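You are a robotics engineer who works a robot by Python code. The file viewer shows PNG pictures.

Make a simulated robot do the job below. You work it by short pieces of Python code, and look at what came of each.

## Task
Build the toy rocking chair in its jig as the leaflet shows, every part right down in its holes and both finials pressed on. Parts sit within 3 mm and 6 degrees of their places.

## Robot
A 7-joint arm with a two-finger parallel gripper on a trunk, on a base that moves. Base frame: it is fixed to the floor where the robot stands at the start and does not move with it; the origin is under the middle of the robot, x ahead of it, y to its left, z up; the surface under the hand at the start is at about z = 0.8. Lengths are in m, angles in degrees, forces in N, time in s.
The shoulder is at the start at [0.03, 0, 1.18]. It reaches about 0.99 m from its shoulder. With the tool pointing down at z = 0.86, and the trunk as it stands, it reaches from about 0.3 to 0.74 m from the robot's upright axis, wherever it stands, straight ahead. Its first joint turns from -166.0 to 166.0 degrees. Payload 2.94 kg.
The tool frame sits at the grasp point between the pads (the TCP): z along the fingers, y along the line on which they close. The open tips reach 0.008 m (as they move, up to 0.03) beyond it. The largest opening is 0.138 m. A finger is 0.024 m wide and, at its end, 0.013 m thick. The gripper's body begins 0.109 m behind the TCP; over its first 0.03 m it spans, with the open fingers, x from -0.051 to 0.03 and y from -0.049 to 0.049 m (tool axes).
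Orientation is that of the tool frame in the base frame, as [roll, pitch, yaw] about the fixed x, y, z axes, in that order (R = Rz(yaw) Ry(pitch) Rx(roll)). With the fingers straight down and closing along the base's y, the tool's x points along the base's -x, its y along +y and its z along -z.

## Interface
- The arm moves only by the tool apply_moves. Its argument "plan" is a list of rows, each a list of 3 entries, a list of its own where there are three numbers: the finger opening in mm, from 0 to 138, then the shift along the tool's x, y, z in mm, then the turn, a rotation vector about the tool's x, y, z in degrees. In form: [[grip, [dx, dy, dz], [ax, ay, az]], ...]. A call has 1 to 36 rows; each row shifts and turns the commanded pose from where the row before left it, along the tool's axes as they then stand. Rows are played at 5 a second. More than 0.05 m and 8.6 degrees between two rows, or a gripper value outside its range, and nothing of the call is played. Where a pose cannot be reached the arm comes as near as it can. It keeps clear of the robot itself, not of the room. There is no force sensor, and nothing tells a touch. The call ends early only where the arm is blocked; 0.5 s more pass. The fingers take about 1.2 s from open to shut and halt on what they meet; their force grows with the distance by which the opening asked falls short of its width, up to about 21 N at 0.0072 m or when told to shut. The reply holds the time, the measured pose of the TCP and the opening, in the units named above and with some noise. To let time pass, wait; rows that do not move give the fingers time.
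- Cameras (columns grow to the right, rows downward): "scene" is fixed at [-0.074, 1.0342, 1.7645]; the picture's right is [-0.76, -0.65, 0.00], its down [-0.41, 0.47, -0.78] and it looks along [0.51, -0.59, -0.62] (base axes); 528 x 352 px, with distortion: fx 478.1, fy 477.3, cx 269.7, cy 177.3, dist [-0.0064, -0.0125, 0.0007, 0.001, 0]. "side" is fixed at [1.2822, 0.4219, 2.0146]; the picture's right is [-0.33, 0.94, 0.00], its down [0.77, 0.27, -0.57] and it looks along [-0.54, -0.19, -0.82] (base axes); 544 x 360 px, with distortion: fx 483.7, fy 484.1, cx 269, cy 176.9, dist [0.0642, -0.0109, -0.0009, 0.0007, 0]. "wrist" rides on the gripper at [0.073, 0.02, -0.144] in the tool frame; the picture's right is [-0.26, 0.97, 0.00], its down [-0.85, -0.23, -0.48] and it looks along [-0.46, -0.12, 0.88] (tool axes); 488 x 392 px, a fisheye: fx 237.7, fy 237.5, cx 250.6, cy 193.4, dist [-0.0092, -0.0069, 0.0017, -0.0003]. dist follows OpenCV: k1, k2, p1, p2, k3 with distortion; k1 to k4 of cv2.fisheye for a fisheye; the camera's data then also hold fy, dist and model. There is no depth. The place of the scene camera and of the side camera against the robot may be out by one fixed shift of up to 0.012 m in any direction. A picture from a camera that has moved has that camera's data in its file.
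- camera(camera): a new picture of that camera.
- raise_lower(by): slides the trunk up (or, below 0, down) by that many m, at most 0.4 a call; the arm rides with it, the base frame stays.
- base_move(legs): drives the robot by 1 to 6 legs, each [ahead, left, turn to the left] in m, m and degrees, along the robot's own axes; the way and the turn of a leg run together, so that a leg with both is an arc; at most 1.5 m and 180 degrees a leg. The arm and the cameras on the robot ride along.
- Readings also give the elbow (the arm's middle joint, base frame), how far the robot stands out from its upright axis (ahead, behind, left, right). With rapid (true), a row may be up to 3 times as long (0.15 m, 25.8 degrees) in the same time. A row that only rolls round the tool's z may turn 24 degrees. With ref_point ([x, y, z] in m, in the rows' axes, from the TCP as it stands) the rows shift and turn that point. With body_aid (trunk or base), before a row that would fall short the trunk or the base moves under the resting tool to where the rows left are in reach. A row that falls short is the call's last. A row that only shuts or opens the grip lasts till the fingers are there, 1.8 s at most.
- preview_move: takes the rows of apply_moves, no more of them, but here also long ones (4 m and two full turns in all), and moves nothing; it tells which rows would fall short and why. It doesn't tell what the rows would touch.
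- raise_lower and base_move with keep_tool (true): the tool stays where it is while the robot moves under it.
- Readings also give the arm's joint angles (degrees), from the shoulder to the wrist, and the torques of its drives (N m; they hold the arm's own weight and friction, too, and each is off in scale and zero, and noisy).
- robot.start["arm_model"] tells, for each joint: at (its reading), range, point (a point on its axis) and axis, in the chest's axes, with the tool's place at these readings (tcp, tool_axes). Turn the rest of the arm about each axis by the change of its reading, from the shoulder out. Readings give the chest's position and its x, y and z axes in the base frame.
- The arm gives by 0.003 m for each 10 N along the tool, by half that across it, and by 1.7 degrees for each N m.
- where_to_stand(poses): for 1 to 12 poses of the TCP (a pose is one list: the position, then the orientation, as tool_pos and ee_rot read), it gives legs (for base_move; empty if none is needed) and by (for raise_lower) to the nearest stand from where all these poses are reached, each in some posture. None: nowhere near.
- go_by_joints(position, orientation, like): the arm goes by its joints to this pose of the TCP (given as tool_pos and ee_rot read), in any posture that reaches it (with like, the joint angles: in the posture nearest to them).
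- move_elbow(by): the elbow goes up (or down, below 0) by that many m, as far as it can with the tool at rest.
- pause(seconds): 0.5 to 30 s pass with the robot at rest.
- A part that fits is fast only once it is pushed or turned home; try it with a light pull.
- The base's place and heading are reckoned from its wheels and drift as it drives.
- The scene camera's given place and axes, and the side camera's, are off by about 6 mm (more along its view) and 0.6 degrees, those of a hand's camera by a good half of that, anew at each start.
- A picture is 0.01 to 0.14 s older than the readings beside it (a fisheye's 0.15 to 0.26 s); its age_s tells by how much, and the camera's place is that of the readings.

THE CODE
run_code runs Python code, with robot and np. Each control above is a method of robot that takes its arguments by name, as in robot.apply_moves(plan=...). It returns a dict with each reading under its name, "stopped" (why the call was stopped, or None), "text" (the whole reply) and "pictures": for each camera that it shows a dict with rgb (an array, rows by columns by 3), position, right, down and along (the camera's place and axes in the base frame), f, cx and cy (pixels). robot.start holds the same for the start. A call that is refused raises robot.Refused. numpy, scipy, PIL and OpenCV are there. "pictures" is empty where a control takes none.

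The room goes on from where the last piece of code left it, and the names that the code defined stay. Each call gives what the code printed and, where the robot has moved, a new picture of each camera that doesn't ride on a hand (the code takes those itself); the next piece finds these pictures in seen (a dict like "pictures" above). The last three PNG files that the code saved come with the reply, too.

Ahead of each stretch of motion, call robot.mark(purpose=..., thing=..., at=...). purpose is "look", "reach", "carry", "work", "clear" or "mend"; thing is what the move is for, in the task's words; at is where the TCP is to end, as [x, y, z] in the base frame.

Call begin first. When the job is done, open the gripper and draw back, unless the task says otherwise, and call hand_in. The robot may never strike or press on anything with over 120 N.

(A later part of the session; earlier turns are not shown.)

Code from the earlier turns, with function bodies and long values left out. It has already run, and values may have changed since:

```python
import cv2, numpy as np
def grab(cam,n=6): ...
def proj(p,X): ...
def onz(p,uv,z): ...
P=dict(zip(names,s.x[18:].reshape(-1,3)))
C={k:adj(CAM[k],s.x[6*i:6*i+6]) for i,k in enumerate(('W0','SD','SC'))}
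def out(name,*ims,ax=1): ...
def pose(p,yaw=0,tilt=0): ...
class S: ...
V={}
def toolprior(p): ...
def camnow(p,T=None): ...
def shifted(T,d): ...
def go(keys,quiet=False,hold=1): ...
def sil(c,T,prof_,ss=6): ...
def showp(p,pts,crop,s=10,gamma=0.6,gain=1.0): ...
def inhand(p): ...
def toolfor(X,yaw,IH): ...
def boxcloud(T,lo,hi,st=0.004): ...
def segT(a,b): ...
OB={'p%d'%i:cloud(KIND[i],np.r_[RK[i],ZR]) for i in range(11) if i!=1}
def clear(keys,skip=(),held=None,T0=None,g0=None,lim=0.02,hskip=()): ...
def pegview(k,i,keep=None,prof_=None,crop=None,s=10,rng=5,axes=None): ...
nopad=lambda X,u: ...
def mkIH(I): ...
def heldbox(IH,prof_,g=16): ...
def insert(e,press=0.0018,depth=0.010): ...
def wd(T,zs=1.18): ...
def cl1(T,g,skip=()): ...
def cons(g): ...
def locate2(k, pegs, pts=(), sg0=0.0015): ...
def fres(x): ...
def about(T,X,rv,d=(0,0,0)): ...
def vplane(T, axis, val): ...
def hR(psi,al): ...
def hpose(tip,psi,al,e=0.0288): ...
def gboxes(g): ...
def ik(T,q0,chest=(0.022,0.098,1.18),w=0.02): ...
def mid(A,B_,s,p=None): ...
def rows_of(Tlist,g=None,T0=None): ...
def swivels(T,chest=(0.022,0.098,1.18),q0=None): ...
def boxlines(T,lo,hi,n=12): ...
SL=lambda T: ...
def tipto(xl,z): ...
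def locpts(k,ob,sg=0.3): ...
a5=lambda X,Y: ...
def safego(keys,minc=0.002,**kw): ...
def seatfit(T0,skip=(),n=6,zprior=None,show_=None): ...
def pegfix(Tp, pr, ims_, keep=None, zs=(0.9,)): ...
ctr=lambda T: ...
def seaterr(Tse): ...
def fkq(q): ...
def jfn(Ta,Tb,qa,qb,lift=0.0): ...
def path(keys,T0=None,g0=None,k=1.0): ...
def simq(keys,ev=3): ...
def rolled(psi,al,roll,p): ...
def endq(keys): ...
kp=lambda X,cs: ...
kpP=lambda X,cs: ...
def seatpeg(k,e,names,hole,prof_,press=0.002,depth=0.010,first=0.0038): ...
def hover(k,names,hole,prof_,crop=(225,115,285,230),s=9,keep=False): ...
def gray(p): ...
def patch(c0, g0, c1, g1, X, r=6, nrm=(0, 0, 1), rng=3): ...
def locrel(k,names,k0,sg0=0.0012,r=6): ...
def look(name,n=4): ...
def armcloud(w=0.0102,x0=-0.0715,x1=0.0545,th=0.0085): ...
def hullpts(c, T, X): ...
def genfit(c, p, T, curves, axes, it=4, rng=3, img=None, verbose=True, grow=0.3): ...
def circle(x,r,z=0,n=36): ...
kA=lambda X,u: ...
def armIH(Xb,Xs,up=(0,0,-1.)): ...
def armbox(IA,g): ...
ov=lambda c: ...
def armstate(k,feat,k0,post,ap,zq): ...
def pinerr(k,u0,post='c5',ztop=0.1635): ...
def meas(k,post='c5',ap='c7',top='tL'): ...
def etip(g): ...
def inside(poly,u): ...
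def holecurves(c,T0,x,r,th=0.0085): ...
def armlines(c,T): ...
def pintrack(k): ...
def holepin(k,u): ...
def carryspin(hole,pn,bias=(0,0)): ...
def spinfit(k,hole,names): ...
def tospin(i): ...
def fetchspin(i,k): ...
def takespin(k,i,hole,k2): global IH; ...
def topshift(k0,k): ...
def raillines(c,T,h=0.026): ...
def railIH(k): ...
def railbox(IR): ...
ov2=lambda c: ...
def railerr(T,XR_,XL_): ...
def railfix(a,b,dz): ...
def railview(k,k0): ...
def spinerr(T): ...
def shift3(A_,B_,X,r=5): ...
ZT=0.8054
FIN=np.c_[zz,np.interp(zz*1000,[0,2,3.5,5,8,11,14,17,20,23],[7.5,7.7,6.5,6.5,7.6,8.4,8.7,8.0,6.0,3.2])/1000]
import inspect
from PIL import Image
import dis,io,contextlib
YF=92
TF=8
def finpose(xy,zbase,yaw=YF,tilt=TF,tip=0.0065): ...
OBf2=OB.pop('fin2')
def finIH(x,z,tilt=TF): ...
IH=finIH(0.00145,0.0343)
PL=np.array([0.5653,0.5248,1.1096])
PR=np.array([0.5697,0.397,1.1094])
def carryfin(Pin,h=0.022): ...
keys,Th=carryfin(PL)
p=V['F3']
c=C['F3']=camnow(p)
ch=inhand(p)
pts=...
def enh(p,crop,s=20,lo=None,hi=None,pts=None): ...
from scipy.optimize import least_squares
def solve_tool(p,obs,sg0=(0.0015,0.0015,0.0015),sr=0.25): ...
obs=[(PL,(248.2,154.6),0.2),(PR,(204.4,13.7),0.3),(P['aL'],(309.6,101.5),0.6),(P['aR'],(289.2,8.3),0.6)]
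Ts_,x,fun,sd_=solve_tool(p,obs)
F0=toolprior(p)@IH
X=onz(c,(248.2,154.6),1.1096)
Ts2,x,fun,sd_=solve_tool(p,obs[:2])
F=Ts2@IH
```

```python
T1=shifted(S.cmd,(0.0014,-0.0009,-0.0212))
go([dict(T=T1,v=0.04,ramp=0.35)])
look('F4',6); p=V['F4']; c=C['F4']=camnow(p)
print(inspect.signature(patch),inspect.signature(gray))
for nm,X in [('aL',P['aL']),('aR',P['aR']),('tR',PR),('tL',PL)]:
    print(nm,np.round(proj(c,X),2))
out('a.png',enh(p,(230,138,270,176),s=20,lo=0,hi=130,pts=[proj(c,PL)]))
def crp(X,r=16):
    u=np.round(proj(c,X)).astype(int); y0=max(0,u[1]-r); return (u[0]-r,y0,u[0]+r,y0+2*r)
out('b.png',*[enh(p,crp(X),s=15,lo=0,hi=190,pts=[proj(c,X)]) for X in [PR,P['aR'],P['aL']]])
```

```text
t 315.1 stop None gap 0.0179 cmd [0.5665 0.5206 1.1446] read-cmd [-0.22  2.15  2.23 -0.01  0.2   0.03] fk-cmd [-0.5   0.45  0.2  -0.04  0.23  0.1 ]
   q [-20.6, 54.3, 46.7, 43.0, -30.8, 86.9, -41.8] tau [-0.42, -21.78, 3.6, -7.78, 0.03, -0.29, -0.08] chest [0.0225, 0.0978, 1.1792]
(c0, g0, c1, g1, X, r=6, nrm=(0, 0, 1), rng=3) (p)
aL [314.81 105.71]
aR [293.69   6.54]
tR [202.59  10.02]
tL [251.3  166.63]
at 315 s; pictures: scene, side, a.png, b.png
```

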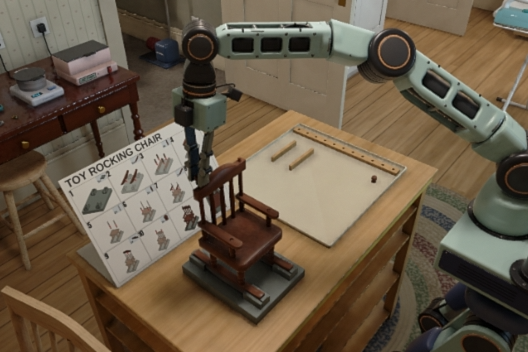

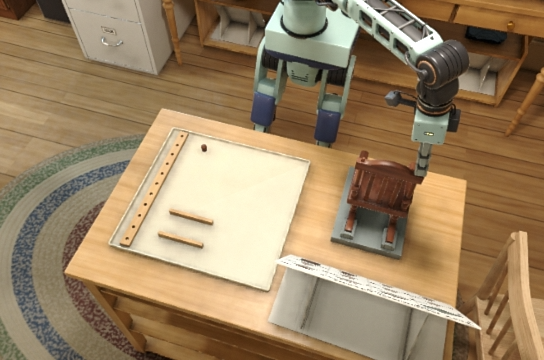

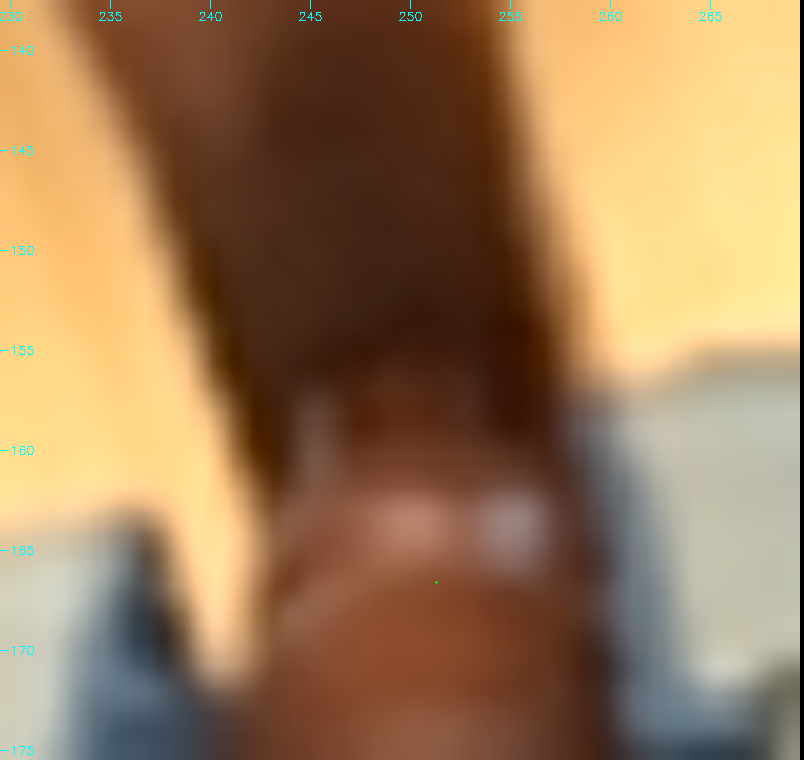

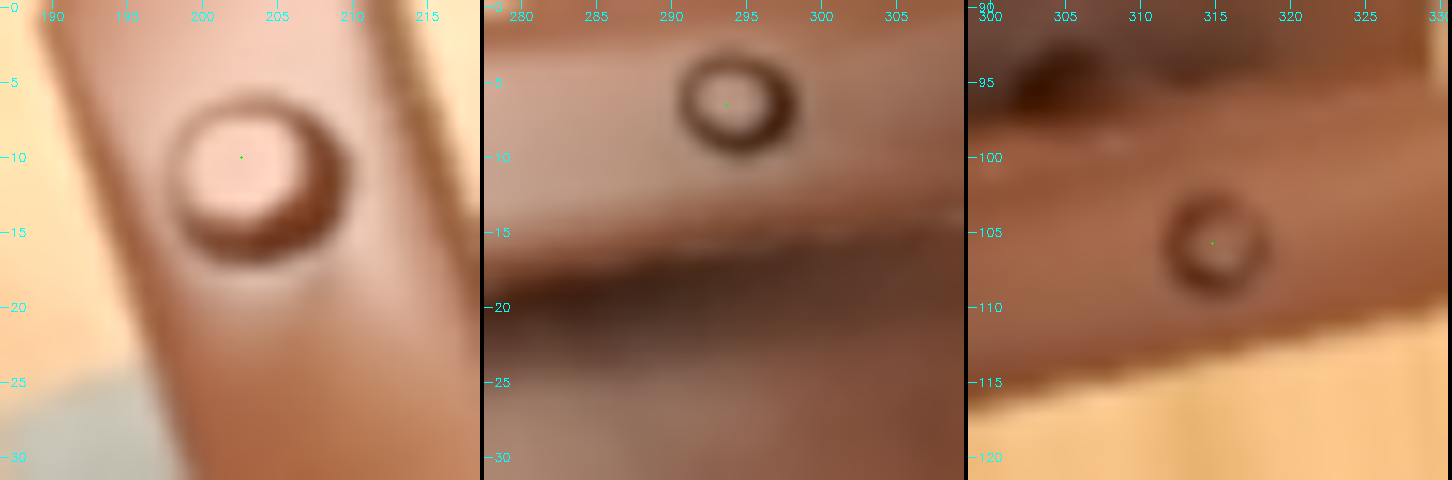

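```python
C['F3']=camnow(V['F3'],Ts_)
def reloc(k,k0,feats,r=6):
    p=V[k]; c1=camnow(p); obs=[]
    for X,s in feats:
        o=patch(C[k0],gray(V[k0]),c1,gray(p),X,r=r)
        u=o[0] if isinstance(o,tuple) else o
        print(np.round(u,2),np.round(proj(c1,X),2), o[1:] if isinstance(o,tuple) else '')
        obs.append((X,u,s))
    T,x,fun,sd_=solve_tool(p,obs)
    C[k]=camnow(p,T)
    print(np.round(x,2),np.round(fun,1),np.round(sd_,2))
    return T
T4=reloc('F4','F3',[(PR,0.2),(P['aR'],0.25),(P['aL'],0.25)],r=5)
F=T4@IH; print('finial base - pin top mm',np.round((F[:3,3]-PL)*1000,2),'axis',np.round(F[:3,2],4))
# rail edges near the left pin
def railedges(k,vs=(0.108,0.114,0.120)):
    p=V[k]; c=C[k]; import scipy.ndimage as ndi
    g=p['frgb'][...,1]; res=[]
    vv=(PL-PR); vv[2]=0; vv/=np.linalg.norm(vv); uu=np.array([vv[1],-vv[0],0])
    for v in vs:
        ts=np.arange(-0.014,0.0141,0.0001)
        X=PR+vv*v+ts[:,None]*uu; X[:,2]=1.0995
        u=proj(c,X); val=ndi.map_coordinates(g,[u[:,1],u[:,0]],order=3)
        d=np.gradient(ndi.gaussian_filter1d(val,3))
        res.append((round(ts[np.argmin(d[:140])]*1000,2),round(ts[140+np.argmax(d[140:])]*1000,2)))
    return res
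print(railedges('F3',(0.116,0.120,0.124,0.128)),railedges('F4',(0.116,0.120,0.124,0.128)))
```

```text
[202.78  10.34] [202.59  10.02] (np.float64(0.9851149935897352),)
[294.07   6.73] [293.69   6.54] (np.float64(0.9737969703568073),)
[314.75 105.83] [314.81 105.71] (np.float64(0.7932530237834197),)
[-0.18 -0.3   0.21  0.07 -0.08  0.09] [ 0.1 -0.1 -0.5 -0.1  0.3  0.2 -0.1 -0.2  0.1  0.3 -0.3  0.4] [0.39 0.3  0.76 0.16 0.16 0.13]
finial base - pin top mm [0.4  0.11 2.78] axis [ 0.0029 -0.0008  1.    ]
[(np.float64(-8.5), np.float64(8.1)), (np.float64(-8.6), np.float64(8.1)), (np.float64(-7.6), np.float64(8.0)), (np.float64(-7.2), np.float64(7.9))] [(np.float64(-8.0), np.float64(7.7)), (np.float64(-8.7), np.float64(7.8)), (np.float64(-7.6), np.float64(7.8)), (np.float64(-8.4), np.float64(7.9))]
at 315 s; pictures: none, as the robot has not moved
```

```python
def state(k,k0,feats,Pin,r=5):
    look(k,6); 
    taus=np.mean([robot.camera(camera='wrist').get('joint_torques',None) or S.r['joint_torques'] for _ in range(1)],0) if False else None
    T=reloc(k,k0,feats,r=r); F=T@IH
    print('base-pin mm',np.round((F[:3,3]-Pin)*1000,2),'axis',np.round(F[:3,2],4),'cmd-based z',round(((S.cmd@IH)[2,3]-Pin[2])*1000,2))
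    return T
print(S.r.keys())
FL=[(PR,0.2),(P['aR'],0.25),(P['aL'],0.3)]
T1=shifted(S.cmd,(-0.0002,0,-0.0068))
go([dict(T=T1,v=0.015,ramp=0.25)])
T5=state('F5','F4',FL,PL)
out('a.png',enh(V['F4'],(225,145,275,200),s=14,lo=0,hi=150),enh(V['F5'],(225,145,275,200),s=14,lo=0,hi=150))
```

```text
dict_keys(['stopped', 'text', 'time', 'tool_pos', 'ee_rot', 'finger_gap', 'joint angles', 'joint torques', 'elbow', "joints allow a turn about the tool's z of", 'trunk travel left (down, up)', 'robot x, y, heading', 'stands out', 'chest position', 'chest axes', 'pictures'])
t 316.3 stop None gap 0.0179 cmd [0.5663 0.5206 1.1378] read-cmd [0.68 0.45 1.43 0.09 0.2  0.03] fk-cmd [ 1.32 -0.56  1.65  0.01  0.13 -0.02]
   q [-20.2, 54.3, 46.5, 44.0, -30.7, 85.9, -41.7] tau [0.17, -20.74, 3.96, -7.39, 0.07, -0.31, -0.17] chest [0.0226, 0.0977, 1.1792]
[201.08   8.51] [203.58  10.01] (np.float64(0.9928626028821906),)
[295.36   5.57] [296.51   6.6 ] (np.float64(0.9750459616215),)
[316.47 107.22] [317.81 107.94] (np.float64(0.959444038545761),)
[-1.45  1.42 -0.46  0.05  0.03  0.12] [ 0.1  0.1 -0.4 -0.   0.5 -0.1 -1.   0.9 -0.3  0.2  0.1  0.5] [0.38 0.29 0.79 0.16 0.16 0.14]
base-pin mm [ 0.71  0.37 -4.74] axis [ 0.0039 -0.0006  1.    ] cmd-based z -6.0
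at 316 s; pictures: scene, side, a.png
```

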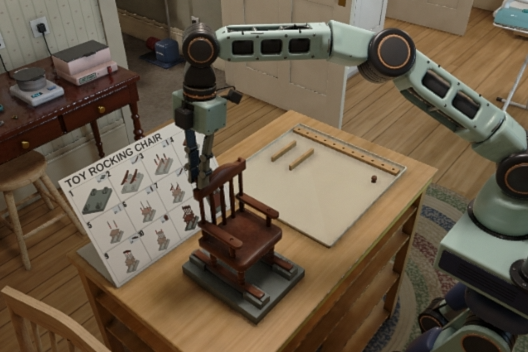

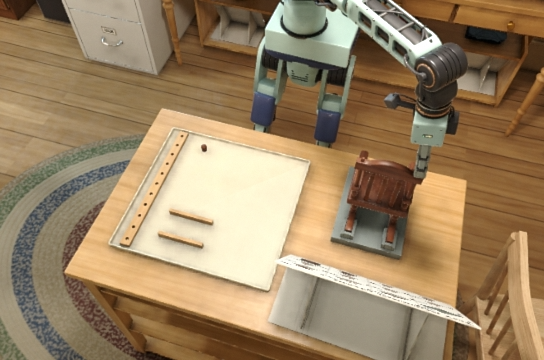

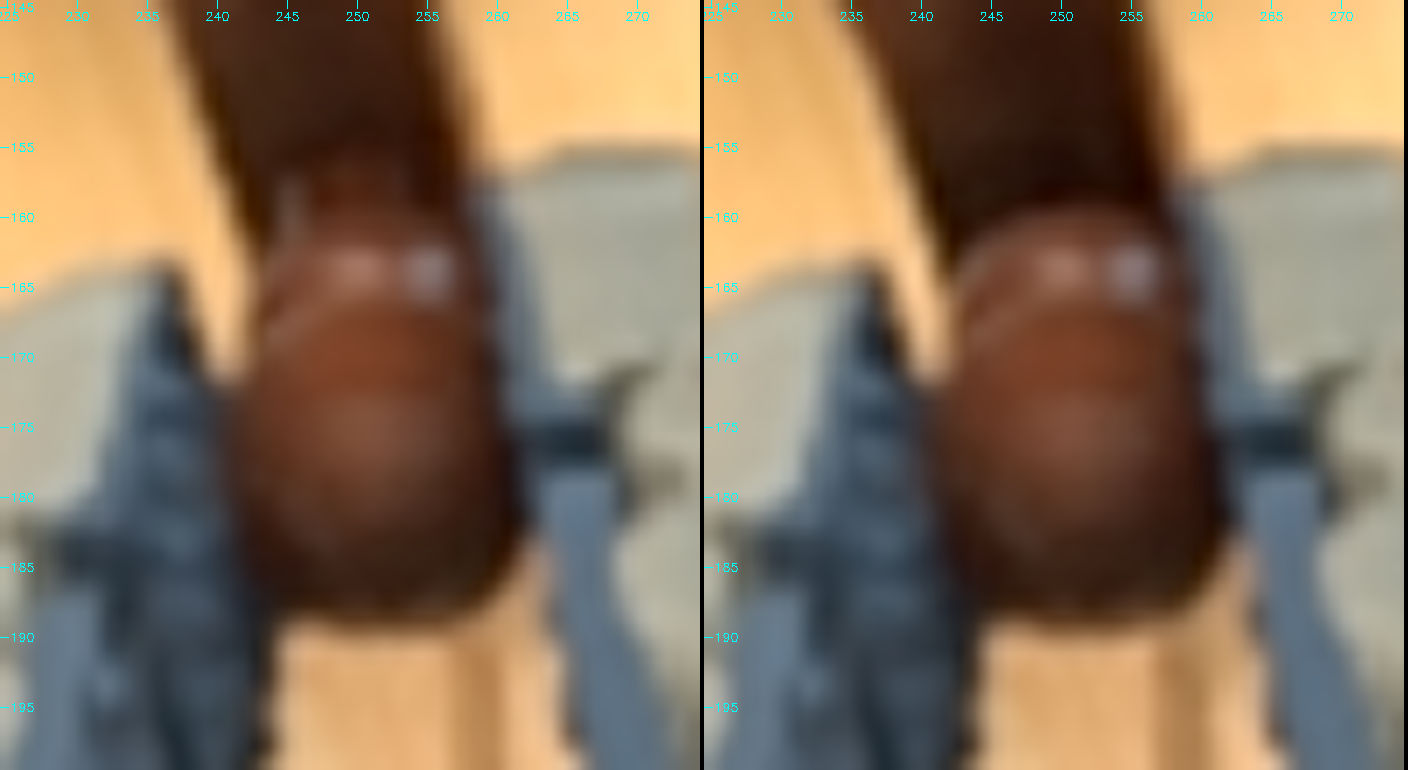

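```python
robot.mark(purpose='work',thing='finial',at=[float(x) for x in toolfor(PL-[0,0,0.010],YF,IH)[:3,3]])
T1=shifted(S.cmd,(-0.0002,0,-0.010))
go([dict(T=T1,v=0.015,ramp=0.25)])
T6=state('F6','F5',FL,PL)
def inhandshift(k0,k1,box=(243,162,260,192)):
    import cv2
    a=V[k0]['frgb'][...,0].astype(np.float32); b=V[k1]['frgb'][...,0].astype(np.float32)
    M=np.eye(2,3,dtype=np.float32); m=np.zeros(a.shape,np.uint8); m[box[1]:box[3],box[0]:box[2]]=255
    cc,M=cv2.findTransformECC(a,b,M,cv2.MOTION_TRANSLATION,(3,100,1e-5),m,1)
    return np.round(M[:,2],2),round(cc,3)
print(inhandshift('F5','F6'))
out('a.png',enh(V['F5'],(225,145,275,200),s=14,lo=0,hi=150),enh(V['F6'],(225,145,275,200),s=14,lo=0,hi=150))
```

```text
t 317.8 stop None gap 0.0179 cmd [0.5661 0.5206 1.1278] read-cmd [-0.82 -1.35  5.13  0.2  -0.09 -0.01] fk-cmd [-1.88  0.83  5.24  0.18 -0.13  0.02]
   q [-19.5, 53.9, 46.5, 46.4, -30.6, 84.0, -41.2] tau [0.01, -17.24, 2.96, -5.38, -0.08, 0.08, -0.05] chest [0.0206, 0.0985, 1.1796]
[198.62   7.98] [198.49   8.98] (np.float64(0.9875686751817137),)
[296.71   4.41] [296.34   5.09] (np.float64(0.9779468658285025),)
[318.51 108.62] [318.04 108.9 ] (np.float64(0.8912394551596965),)
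[ 0.35  0.49 -0.66  0.04 -0.03 -0.01] [-0.   0.   0.1  0.2 -0.1 -0.2  0.2  0.3 -0.4  0.2 -0.1 -0.1] [0.37 0.27 0.77 0.16 0.16 0.13]
base-pin mm [  0.5   -0.04 -11.17] axis [-0.0015 -0.0048  1.    ] cmd-based z -16.0
(array([ 0.02, -0.2 ], dtype=float32), 0.975)
at 318 s; pictures: scene, side, a.png
```

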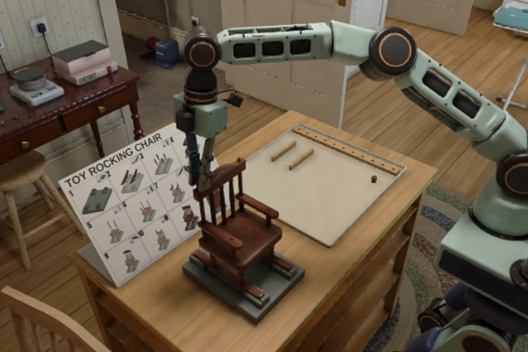

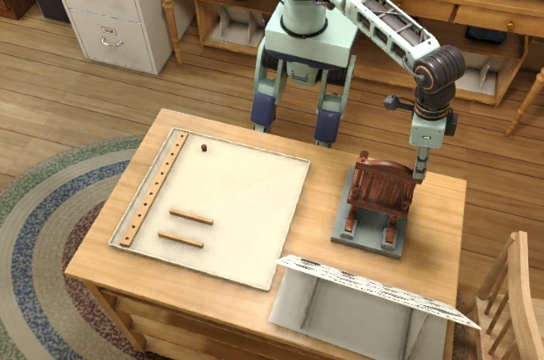

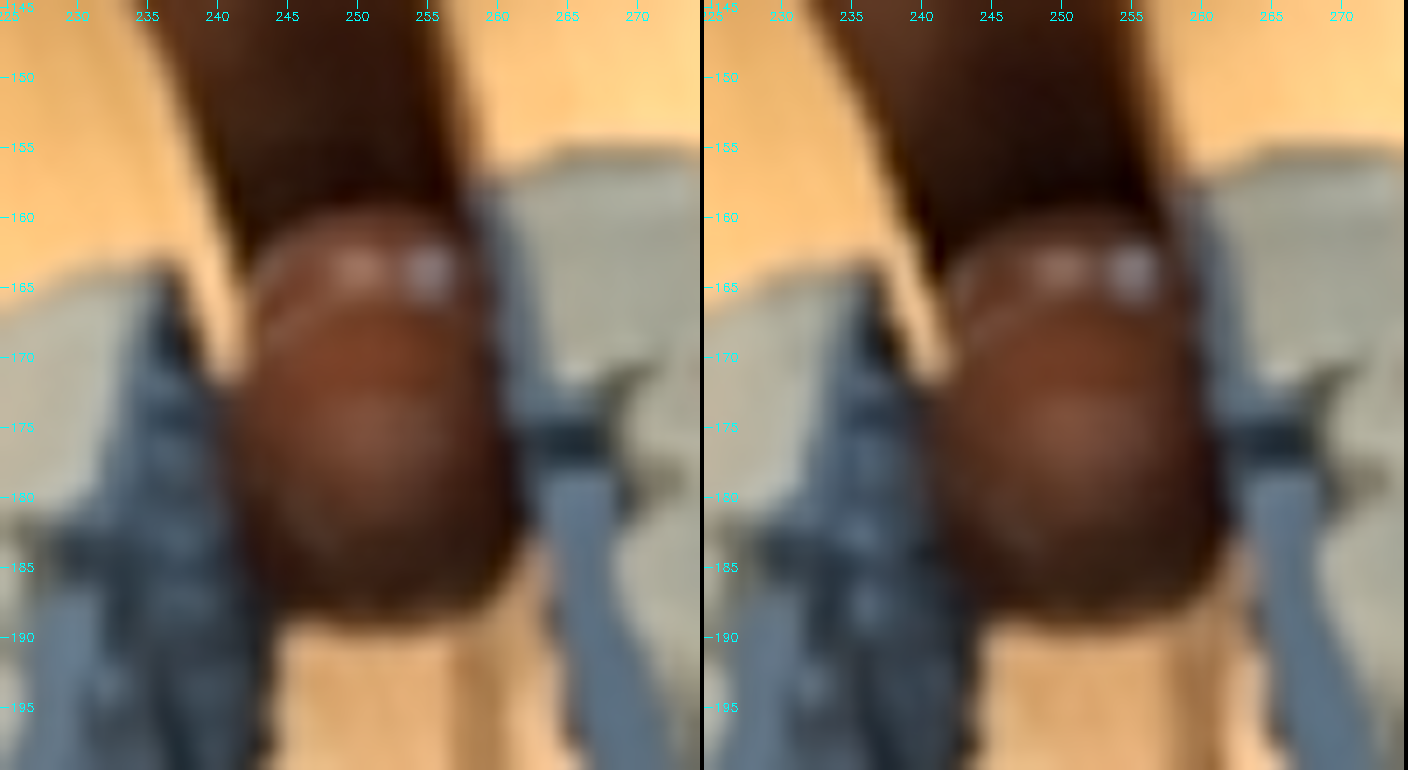

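```python
A6=(grab('scene',8),grab('side',8))
T1=shifted(S.cmd,(0,0,-0.0055))
go([dict(T=T1,v=0.012,ramp=0.25)])
T7=state('F7','F6',FL,PL)
print(inhandshift('F6','F7'))
out('a.png',enh(V['F6'],(225,145,275,200),s=14,lo=0,hi=150),enh(V['F7'],(225,145,275,200),s=14,lo=0,hi=150))
```

```text
t 319.0 stop None gap 0.0176 cmd [0.5661 0.5206 1.1223] read-cmd [-1.12  0.45  9.13  0.31 -0.19 -0.03] fk-cmd [-1.72  0.83  7.99  0.37 -0.07 -0.09]
   q [-19.3, 54.0, 46.5, 46.8, -30.5, 83.5, -41.1] tau [0.06, -14.17, 2.1, -4.02, -0.22, 0.17, -0.1] chest [0.0203, 0.0983, 1.1795]
[196.52   8.95] [197.95   8.57] (np.float64(0.9958296272228097),)
[296.47   4.44] [296.75   4.62] (np.float64(0.9755981230445171),)
[318.55 108.89] [318.52 109.08] (np.float64(0.9431283231161954),)
[-0.6  -0.03 -0.31  0.05 -0.18 -0.13] [ 0.2 -0.1 -0.3 -0.3 -0.2  0.4 -0.4 -0.  -0.2  0.2 -0.7 -0.5] [0.37 0.26 0.76 0.16 0.16 0.13]
base-pin mm [ -0.3   -0.51 -12.46] axis [-0.0048 -0.0068  1.    ] cmd-based z -21.5
(array([-0.09,  0.76], dtype=float32), 0.963)
at 319 s; pictures: scene, side, a.png
```

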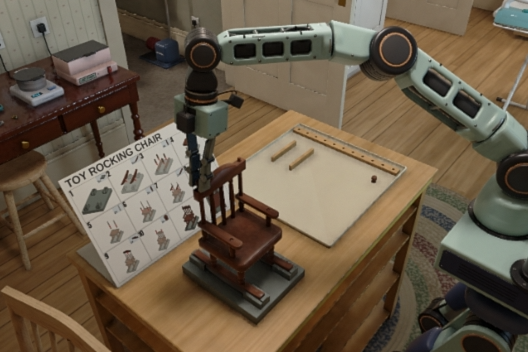

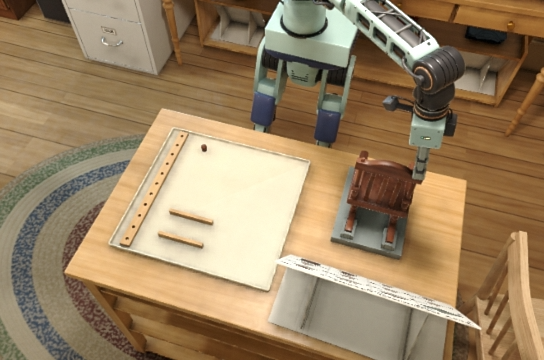

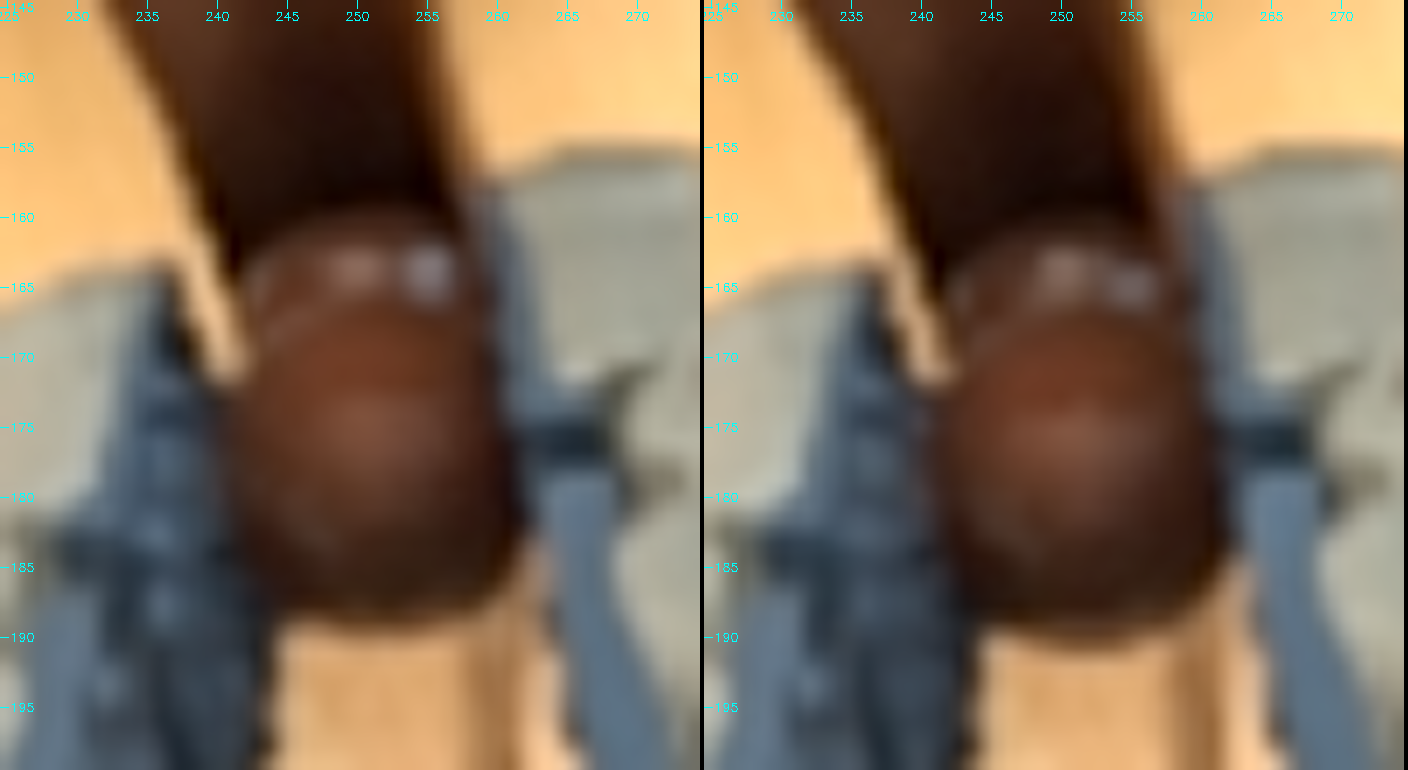

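```python
A7=(grab('scene',10),grab('side',10))
T1=shifted(S.cmd,(0,0,0.0115))
go([dict(T=T1,v=0.02,ramp=0.25)])
T8=state('F8','F7',FL[1:]+[(PR,0.4)],PL)
print(inhandshift('F7','F8'))
A8=(grab('scene',10),grab('side',10))
dis.dis(shift3) if False else None
vv=(PL-PR); vv[2]=0; vv/=np.linalg.norm(vv); uu=np.array([vv[1],-vv[0],0])
for nm,X in [('rail v=105',PR+vv*0.095+[0,0,-0.012]),('rail mid',PR+vv*0.064+[0,0,-0.005]),('rail R',PR+[0,0,-0.015]),('postL',PL+[0,0,-0.06]),('armL back',np.r_[PL[:2],0.995]),('armL front',P['aL']),('seat',P['_seatFL']),('hand',S.cmd[:3,3]+[0,0,0.12])]:
    try: print(nm,shift3(A7,A8,X))
    except Exception as e: print(nm,e)
out('a.png',enh(V['F7'],(225,145,275,200),s=14,lo=0,hi=150),enh(V['F8'],(225,145,275,200),s=14,lo=0,hi=150))
out('b.png',enh(A7[0],(180,150,250,230),s=10,lo=0,hi=170),enh(A8[0],(180,150,250,230),s=10,lo=0,hi=170))
```

```text
t 320.3 stop None gap 0.0176 cmd [0.5661 0.5206 1.1338] read-cmd [ 0.78  1.35  2.03 -0.2   0.09  0.21] fk-cmd [ 0.5   1.97  1.35 -0.13  0.24  0.08]
   q [-20.2, 54.3, 46.2, 44.9, -30.5, 85.2, -41.5] tau [-0.15, -21.75, 3.94, -7.89, 0.06, -0.27, -0.13] chest [0.0234, 0.099, 1.1803]
[296.55   5.25] [296.55   5.06] (np.float64(0.9669601634765997),)
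[318.2  108.69] [317.98 107.72] (np.float64(0.9122060160235892),)
[200.18   7.14] [201.4    7.05] (np.float64(0.9839444812016462),)
[-0.59 -0.16 -1.78 -0.11 -0.06  0.01] [ 0.1  0.  -0.3 -0.5  0.2  0.3 -0.4 -0.1 -1.2 -0.5 -0.2  0. ] [0.42 0.37 0.79 0.17 0.17 0.14]
base-pin mm [ 0.89  0.56 -9.61] axis [0.0019 0.0041 1.    ] cmd-based z -10.0
(array([0.07, 0.2 ], dtype=float32), 0.974)
rail v=105 tuple indices must be integers or slices, not str
rail mid tuple indices must be integers or slices, not str
rail R tuple indices must be integers or slices, not str
postL tuple indices must be integers or slices, not str
armL back tuple indices must be integers or slices, not str
armL front tuple indices must be integers or slices, not str
seat tuple indices must be integers or slices, not str
hand tuple indices must be integers or slices, not str
at 320 s; pictures: scene, side, a.png, b.png
```

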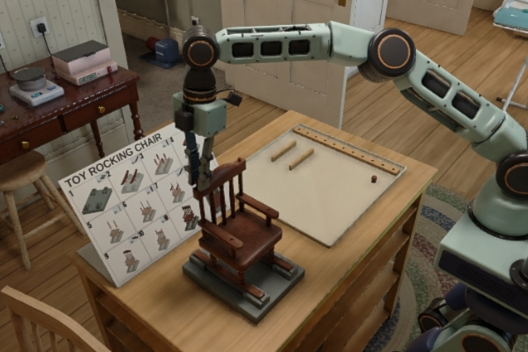

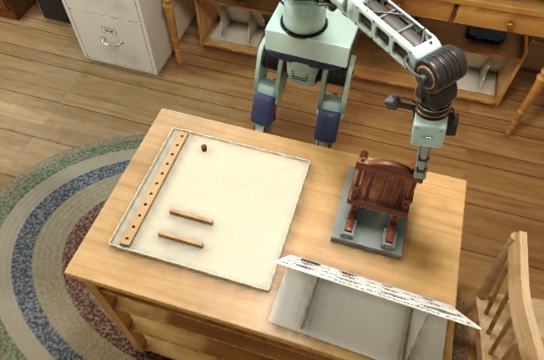

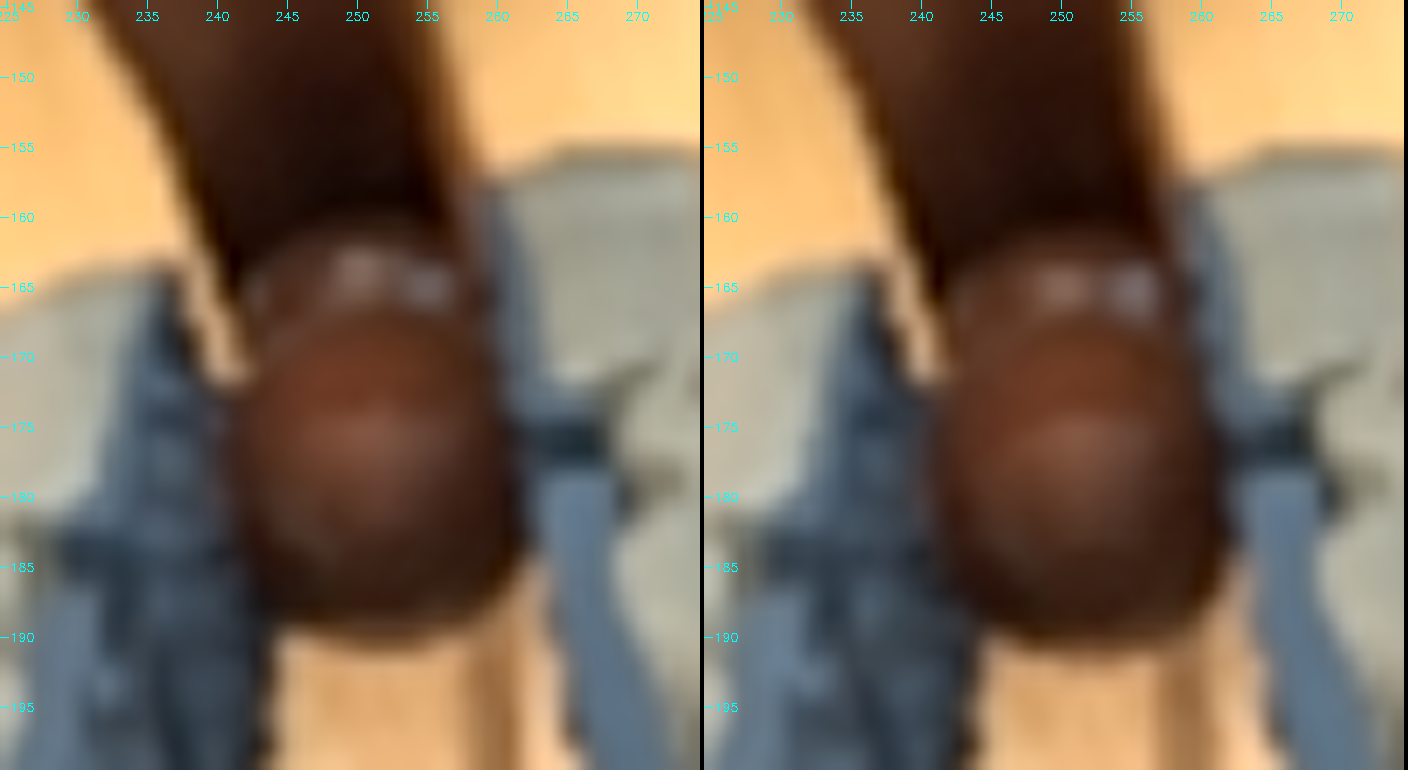

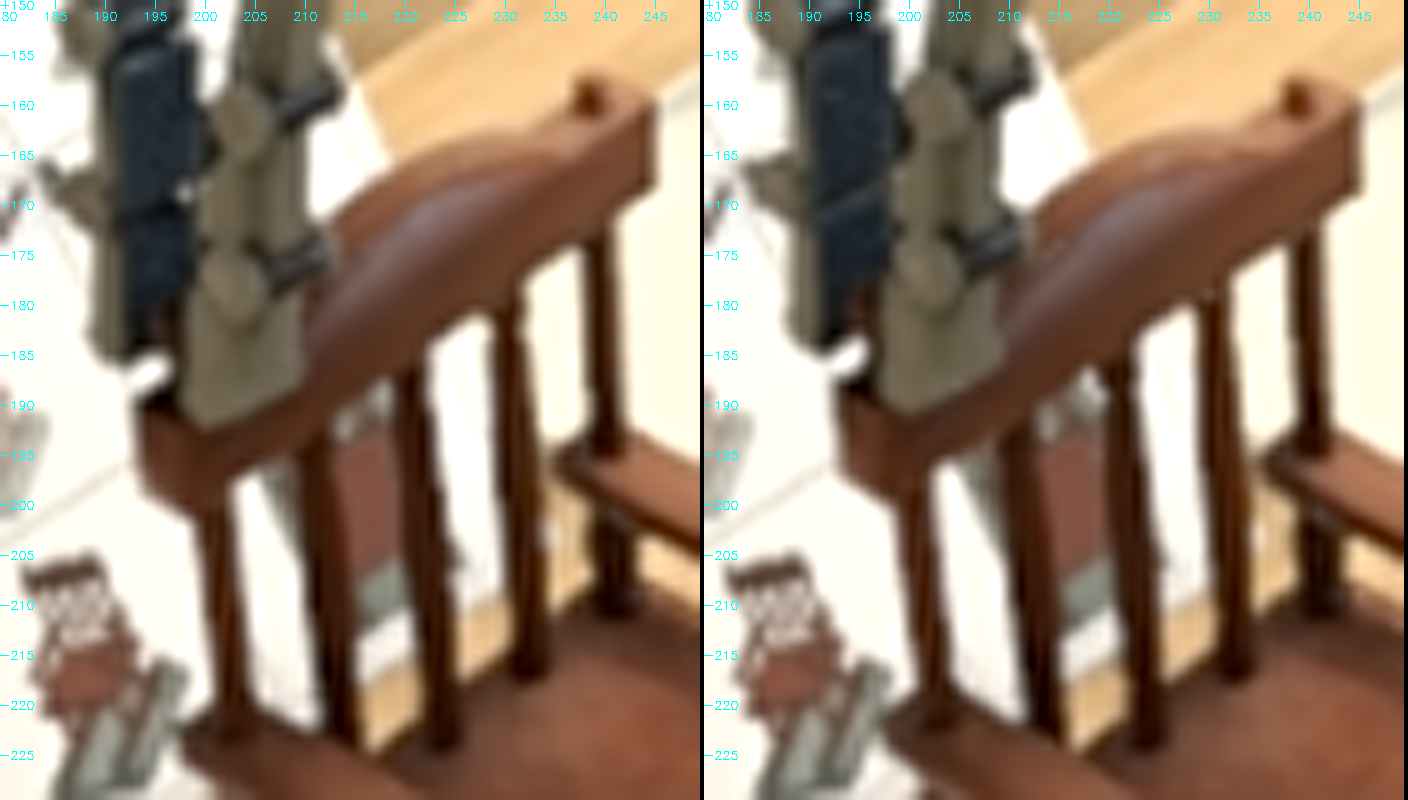

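```python
import cv2
def ecc(A,B,box,ch=1):
    a=A['frgb'][...,ch].astype(np.float32); b=B['frgb'][...,ch].astype(np.float32)
    x0,y0,x1,y1=box
    yy,xx=np.mgrid[y0:y1,x0:x1]
    import scipy.ndimage as ndi
    t=a[y0:y1,x0:x1].ravel()
    def f(x):
        v=ndi.map_coordinates(b,[yy.ravel()+x[1],xx.ravel()+x[0]],order=3)
        return v*x[2]+x[3]-t
    s=least_squares(f,[0,0,1,0],diff_step=None,x_scale=[0.1,0.1,0.01,1])
    return np.round(s.x[:2],2),round(float(np.sqrt(np.mean(s.fun**2))),1)
BX={'rail L corner':(191,194,201,204),'rail under':(203,193,210,200),'armL back':(195,221,201,230),'armL under':(200,226,212,238),'hand':(199,158,212,182),'rail R':(240,156,249,173),'crest':(218,160,234,168),'armR':(233,192,238,202)}
for k,b_ in BX.items(): print(k,'6->7',ecc(A6[0],A7[0],b_),'7->8',ecc(A7[0],A8[0],b_),'6->8',ecc(A6[0],A8[0],b_))
print(proj(C['SC'],PL+[0,0,0.001])-proj(C['SC'],PL))
```

```text
rail L corner 6->7 (array([ 0.01, -0.01]), 3.1) 7->8 (array([-0.03, -0.61]), 10.4) 6->8 (array([-0.01, -0.52]), 10.8)
rail under 6->7 (array([0.08, 0.02]), 2.2) 7->8 (array([-0.02, -0.01]), 21.1) 6->8 (array([-0.08, -1.21]), 9.8)
armL back 6->7 (array([-0.01,  0.09]), 3.3) 7->8 (array([ 0.07, -1.01]), 12.6) 6->8 (array([ 0.16, -0.44]), 13.9)
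armL under 6->7 (array([0.02, 0.12]), 2.0) 7->8 (array([ 0.06, -0.29]), 7.5) 6->8 (array([ 0.05, -0.48]), 4.9)
hand 6->7 (array([0.32, 0.55]), 6.5) 7->8 (array([-0.96, -1.55]), 5.0) 6->8 (array([-0.54, -0.86]), 6.8)
rail R 6->7 (array([-0.  , -0.17]), 2.8) 7->8 (array([0.07, 0.41]), 5.0) 6->8 (array([0.02, 0.22]), 4.3)
crest 6->7 (array([-0.  , -0.01]), 1.2) 7->8 (array([-0.01, -0.08]), 6.8) 6->8 (array([-0.  , -0.03]), 7.3)
armR 6->7 (array([-0.08, -0.08]), 4.6) 7->8 (array([0.15, 0.04]), 6.0) 6->8 (array([0.05, 0.  ]), 4.2)
[-0.0421 -0.3596]
at 320 s; pictures: none, as the robot has not moved
```

```python
def diffim(A,B,crop,s=10,g=3):
    d=(B['frgb'].astype(np.float32)-A['frgb'].astype(np.float32))[crop[1]:crop[3],crop[0]:crop[2]]
    return cv2.resize(np.clip(128+g*d,0,255).astype(np.uint8),None,fx=s,fy=s,interpolation=cv2.INTER_CUBIC)
cr=(180,150,290,300)
out('a.png',enh(A8[0],cr,s=6,lo=0,hi=200),diffim(A6[0],A7[0],cr,6),diffim(A7[0],A8[0],cr,6))
cr=(335,140,440,250)
out('b.png',enh(A8[1],cr,s=6,lo=0,hi=220),diffim(A6[1],A7[1],cr,6),diffim(A7[1],A8[1],cr,6))
```

```text
at 320 s; pictures: a.png, b.png
```

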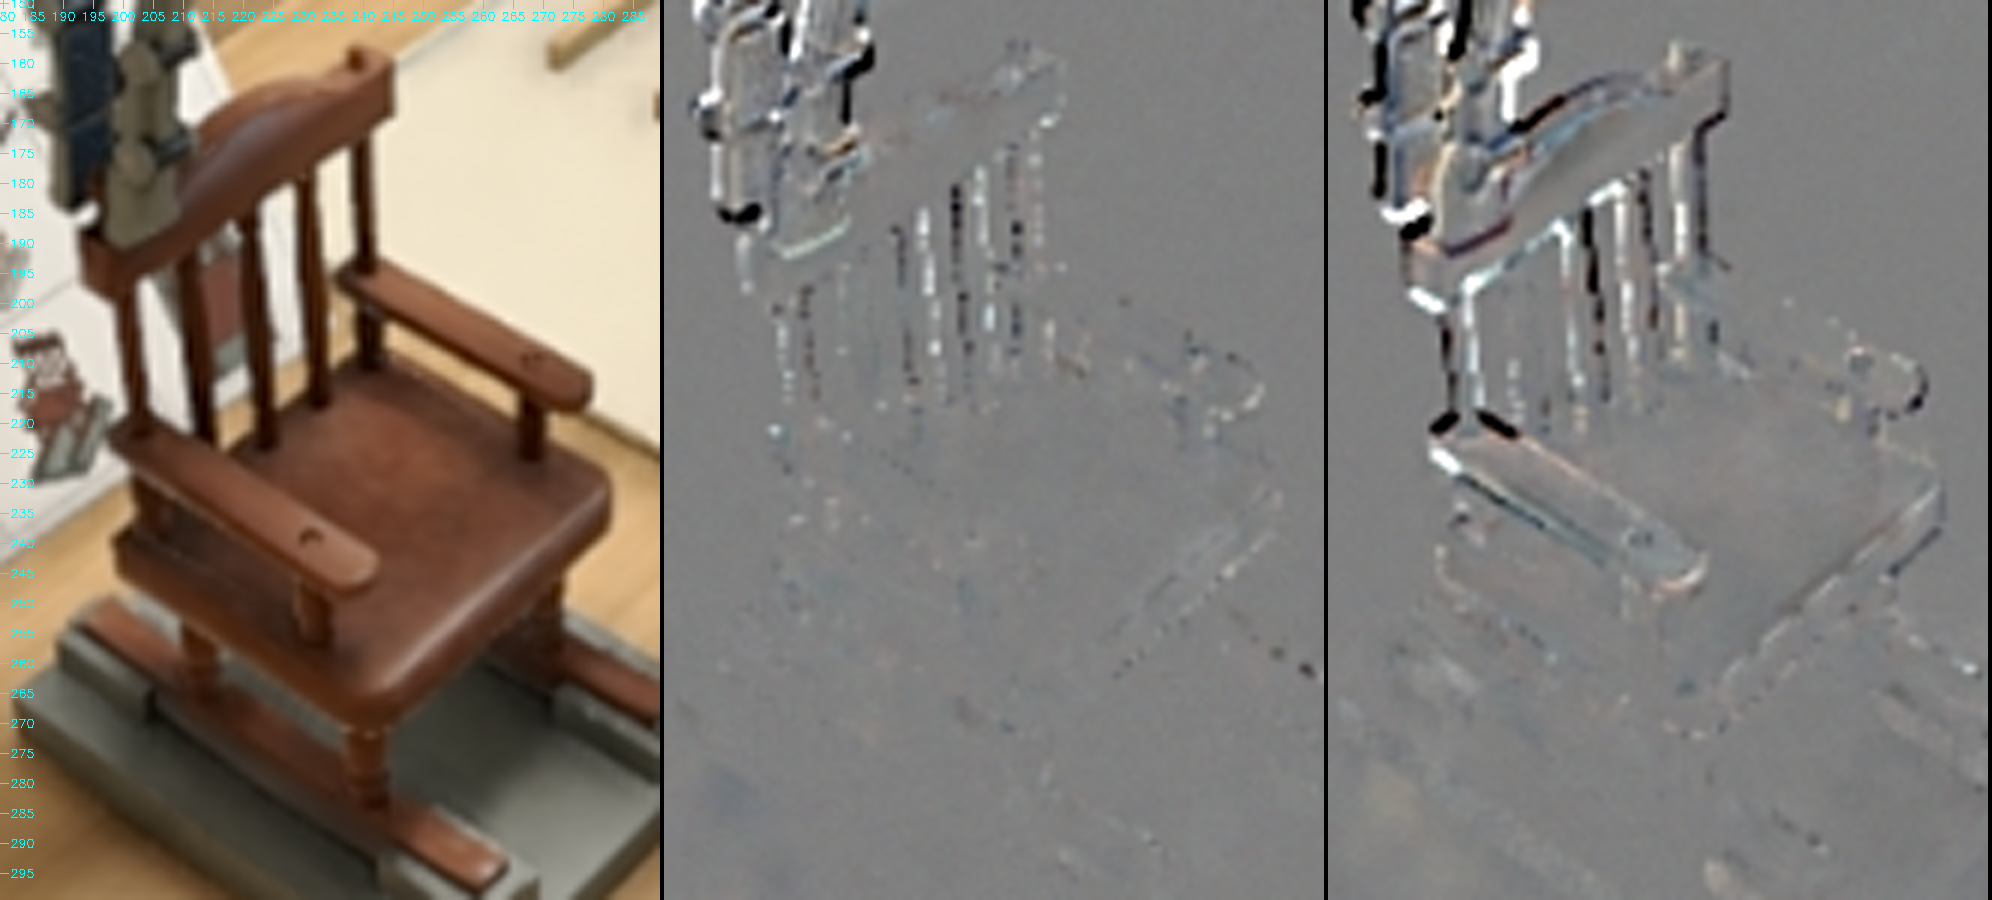

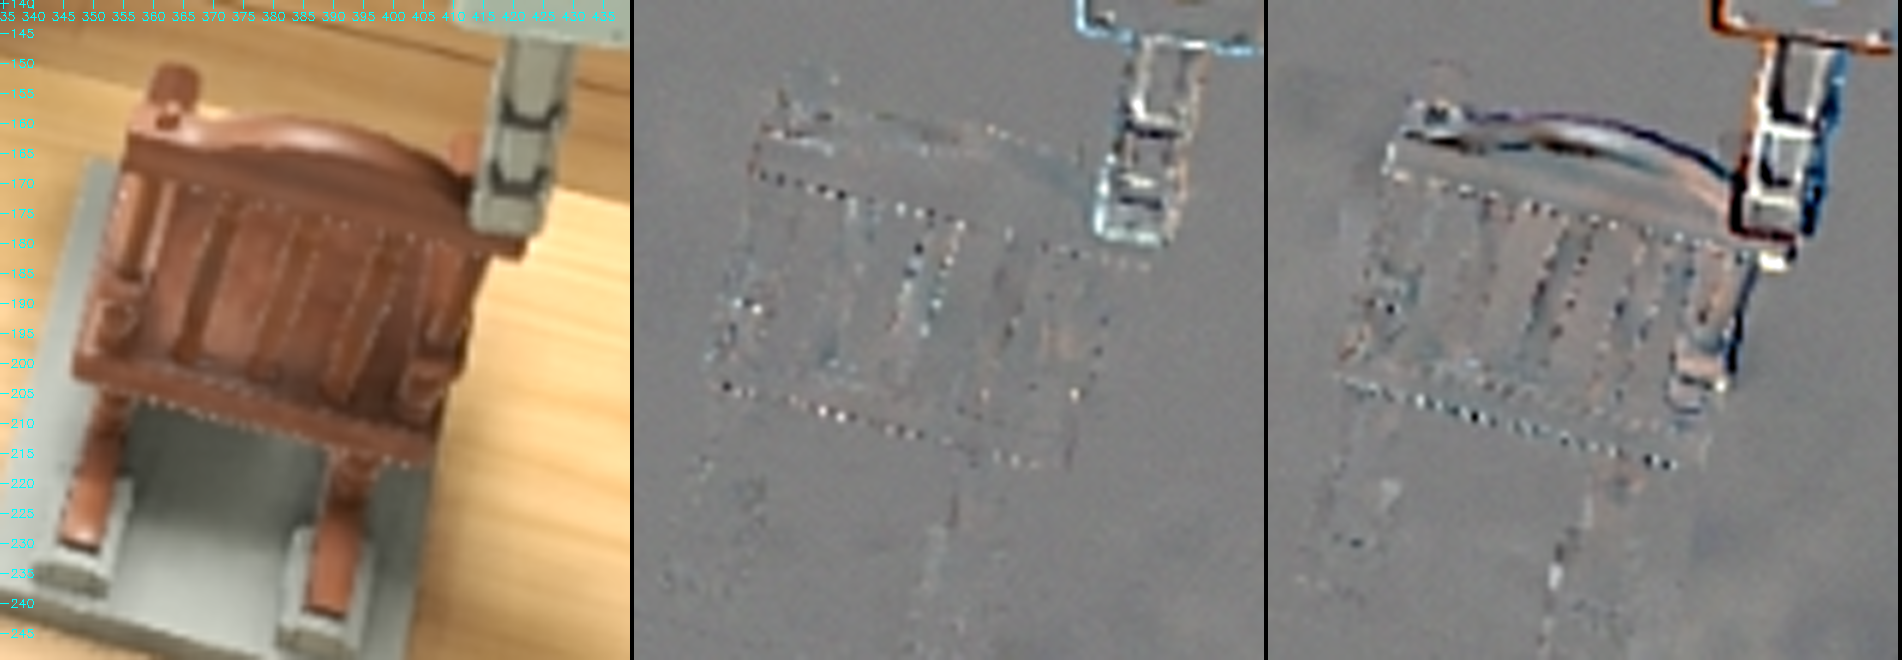

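```python
T1=shifted(S.cmd,(0,0,-0.0078))
go([dict(T=T1,v=0.02,ramp=0.25)])
A9=(grab('scene',10),grab('side',10))
for k,b_ in BX.items(): print(k,'7->9',ecc(A7[0],A9[0],b_))
cr=(180,150,290,300)
out('a.png',enh(A9[0],cr,s=6,lo=0,hi=200),diffim(A7[0],A9[0],cr,6))
# next path
Tg=finpose(P['fin1'][:2],ZT)
Trel=shifted(S.cmd,(0,0,0.004))
Tu=shifted(Trel,(0,0,0.036))
Th=shifted(Tg,(0.0012,-0.0014,0.026))
Tx=pose([0.548,0.29,1.165],YF,TF)
keys=[dict(T=Tu,v=0.1,ramp=0.35),dict(T=Tx,v=0.23,ov=0.25,ramp=0.55),dict(T=shifted(Th,(0,0,0.03)),v=0.23,ov=0.5,ramp=0.6),dict(T=Th,v=0.06,ov=0.4,ramp=0.4)]
OB['finL']=OBf2-np.r_[OBf2[:10,:2].mean(0),ZT]+np.r_[PL[:2],1.099]
b=clear(keys,T0=Trel,g0=30,lim=0.04)
rows,Ts=path(keys,Trel,30)
for r_,T in zip(rows,Ts): print(round(r_[0],1),np.round(T[:3,3],4),round(wd(T),3))
```

```text
t 321.4 stop None gap 0.0176 cmd [0.5661 0.5206 1.126 ] read-cmd [-1.12  0.65  5.03  0.1  -0.1   0.19] fk-cmd [-0.11  0.93  5.75  0.16  0.05  0.07]
   q [-19.7, 54.2, 46.2, 46.1, -30.4, 84.0, -41.4] tau [0.11, -17.89, 3.17, -5.65, -0.08, -0.15, -0.04] chest [0.0219, 0.098, 1.1809]
rail L corner 7->9 (array([-0.08,  0.06]), 3.1)
rail under 7->9 (array([-0.11, -0.01]), 3.8)
armL back 7->9 (array([ 0.02, -0.1 ]), 2.6)
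armL under 7->9 (array([ 0.  , -0.06]), 2.9)
hand 7->9 (array([-0.22, -0.02]), 8.1)
rail R 7->9 (array([-0.  ,  0.05]), 3.0)
crest 7->9 (array([ 0., -0.]), 1.9)
armR 7->9 (array([ 0.01, -0.01]), 2.0)
24 rows; clear mm (row, box): {'postL': (11.1, 0, 5), 'sp4': (32.0, 0, 5), 'rail': (8.4, 0, 5), 'finL': (5.8, 0, 5), 'postR': (25.5, 6, 13), 'fin1': (13.1, 23, 5), 'table': (29.7, 23, 5)} 
30.0 [0.5661 0.5206 1.1342] 0.681
30.0 [0.5661 0.5206 1.1514] 0.687
30.0 [0.566  0.5194 1.1647] 0.691
30.0 [0.5648 0.5034 1.1659] 0.681
30.0 [0.5618 0.4656 1.1657] 0.659
30.0 [0.5583 0.421  1.1655] 0.635
30.0 [0.5548 0.3763 1.1654] 0.614
30.0 [0.5513 0.3321 1.1652] 0.595
30.0 [0.5476 0.2947 1.1613] 0.579
30.0 [0.5422 0.2637 1.1463] 0.56
30.0 [0.5347 0.2293 1.1222] 0.536
30.0 [0.5268 0.1932 1.0968] 0.514
30.0 [0.5189 0.1572 1.0714] 0.495
30.0 [0.5109 0.1211 1.046 ] 0.48
30.0 [0.503  0.0851 1.0205] 0.468
30.0 [0.4951 0.049  0.9951] 0.46
30.0 [0.4872 0.013  0.9697] 0.457
30.0 [ 0.4793 -0.0231  0.9443] 0.458
30.0 [ 0.4716 -0.0583  0.9194] 0.463
30.0 [ 0.4661 -0.0831  0.9014] 0.469
30.0 [ 0.4644 -0.0912  0.8892] 0.472
30.0 [ 0.4643 -0.0914  0.8775] 0.473
30.0 [ 0.4643 -0.0914  0.8682] 0.474
30.0 [ 0.4643 -0.0914  0.8661] 0.474
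at 321 s; pictures: scene, side, a.png
```

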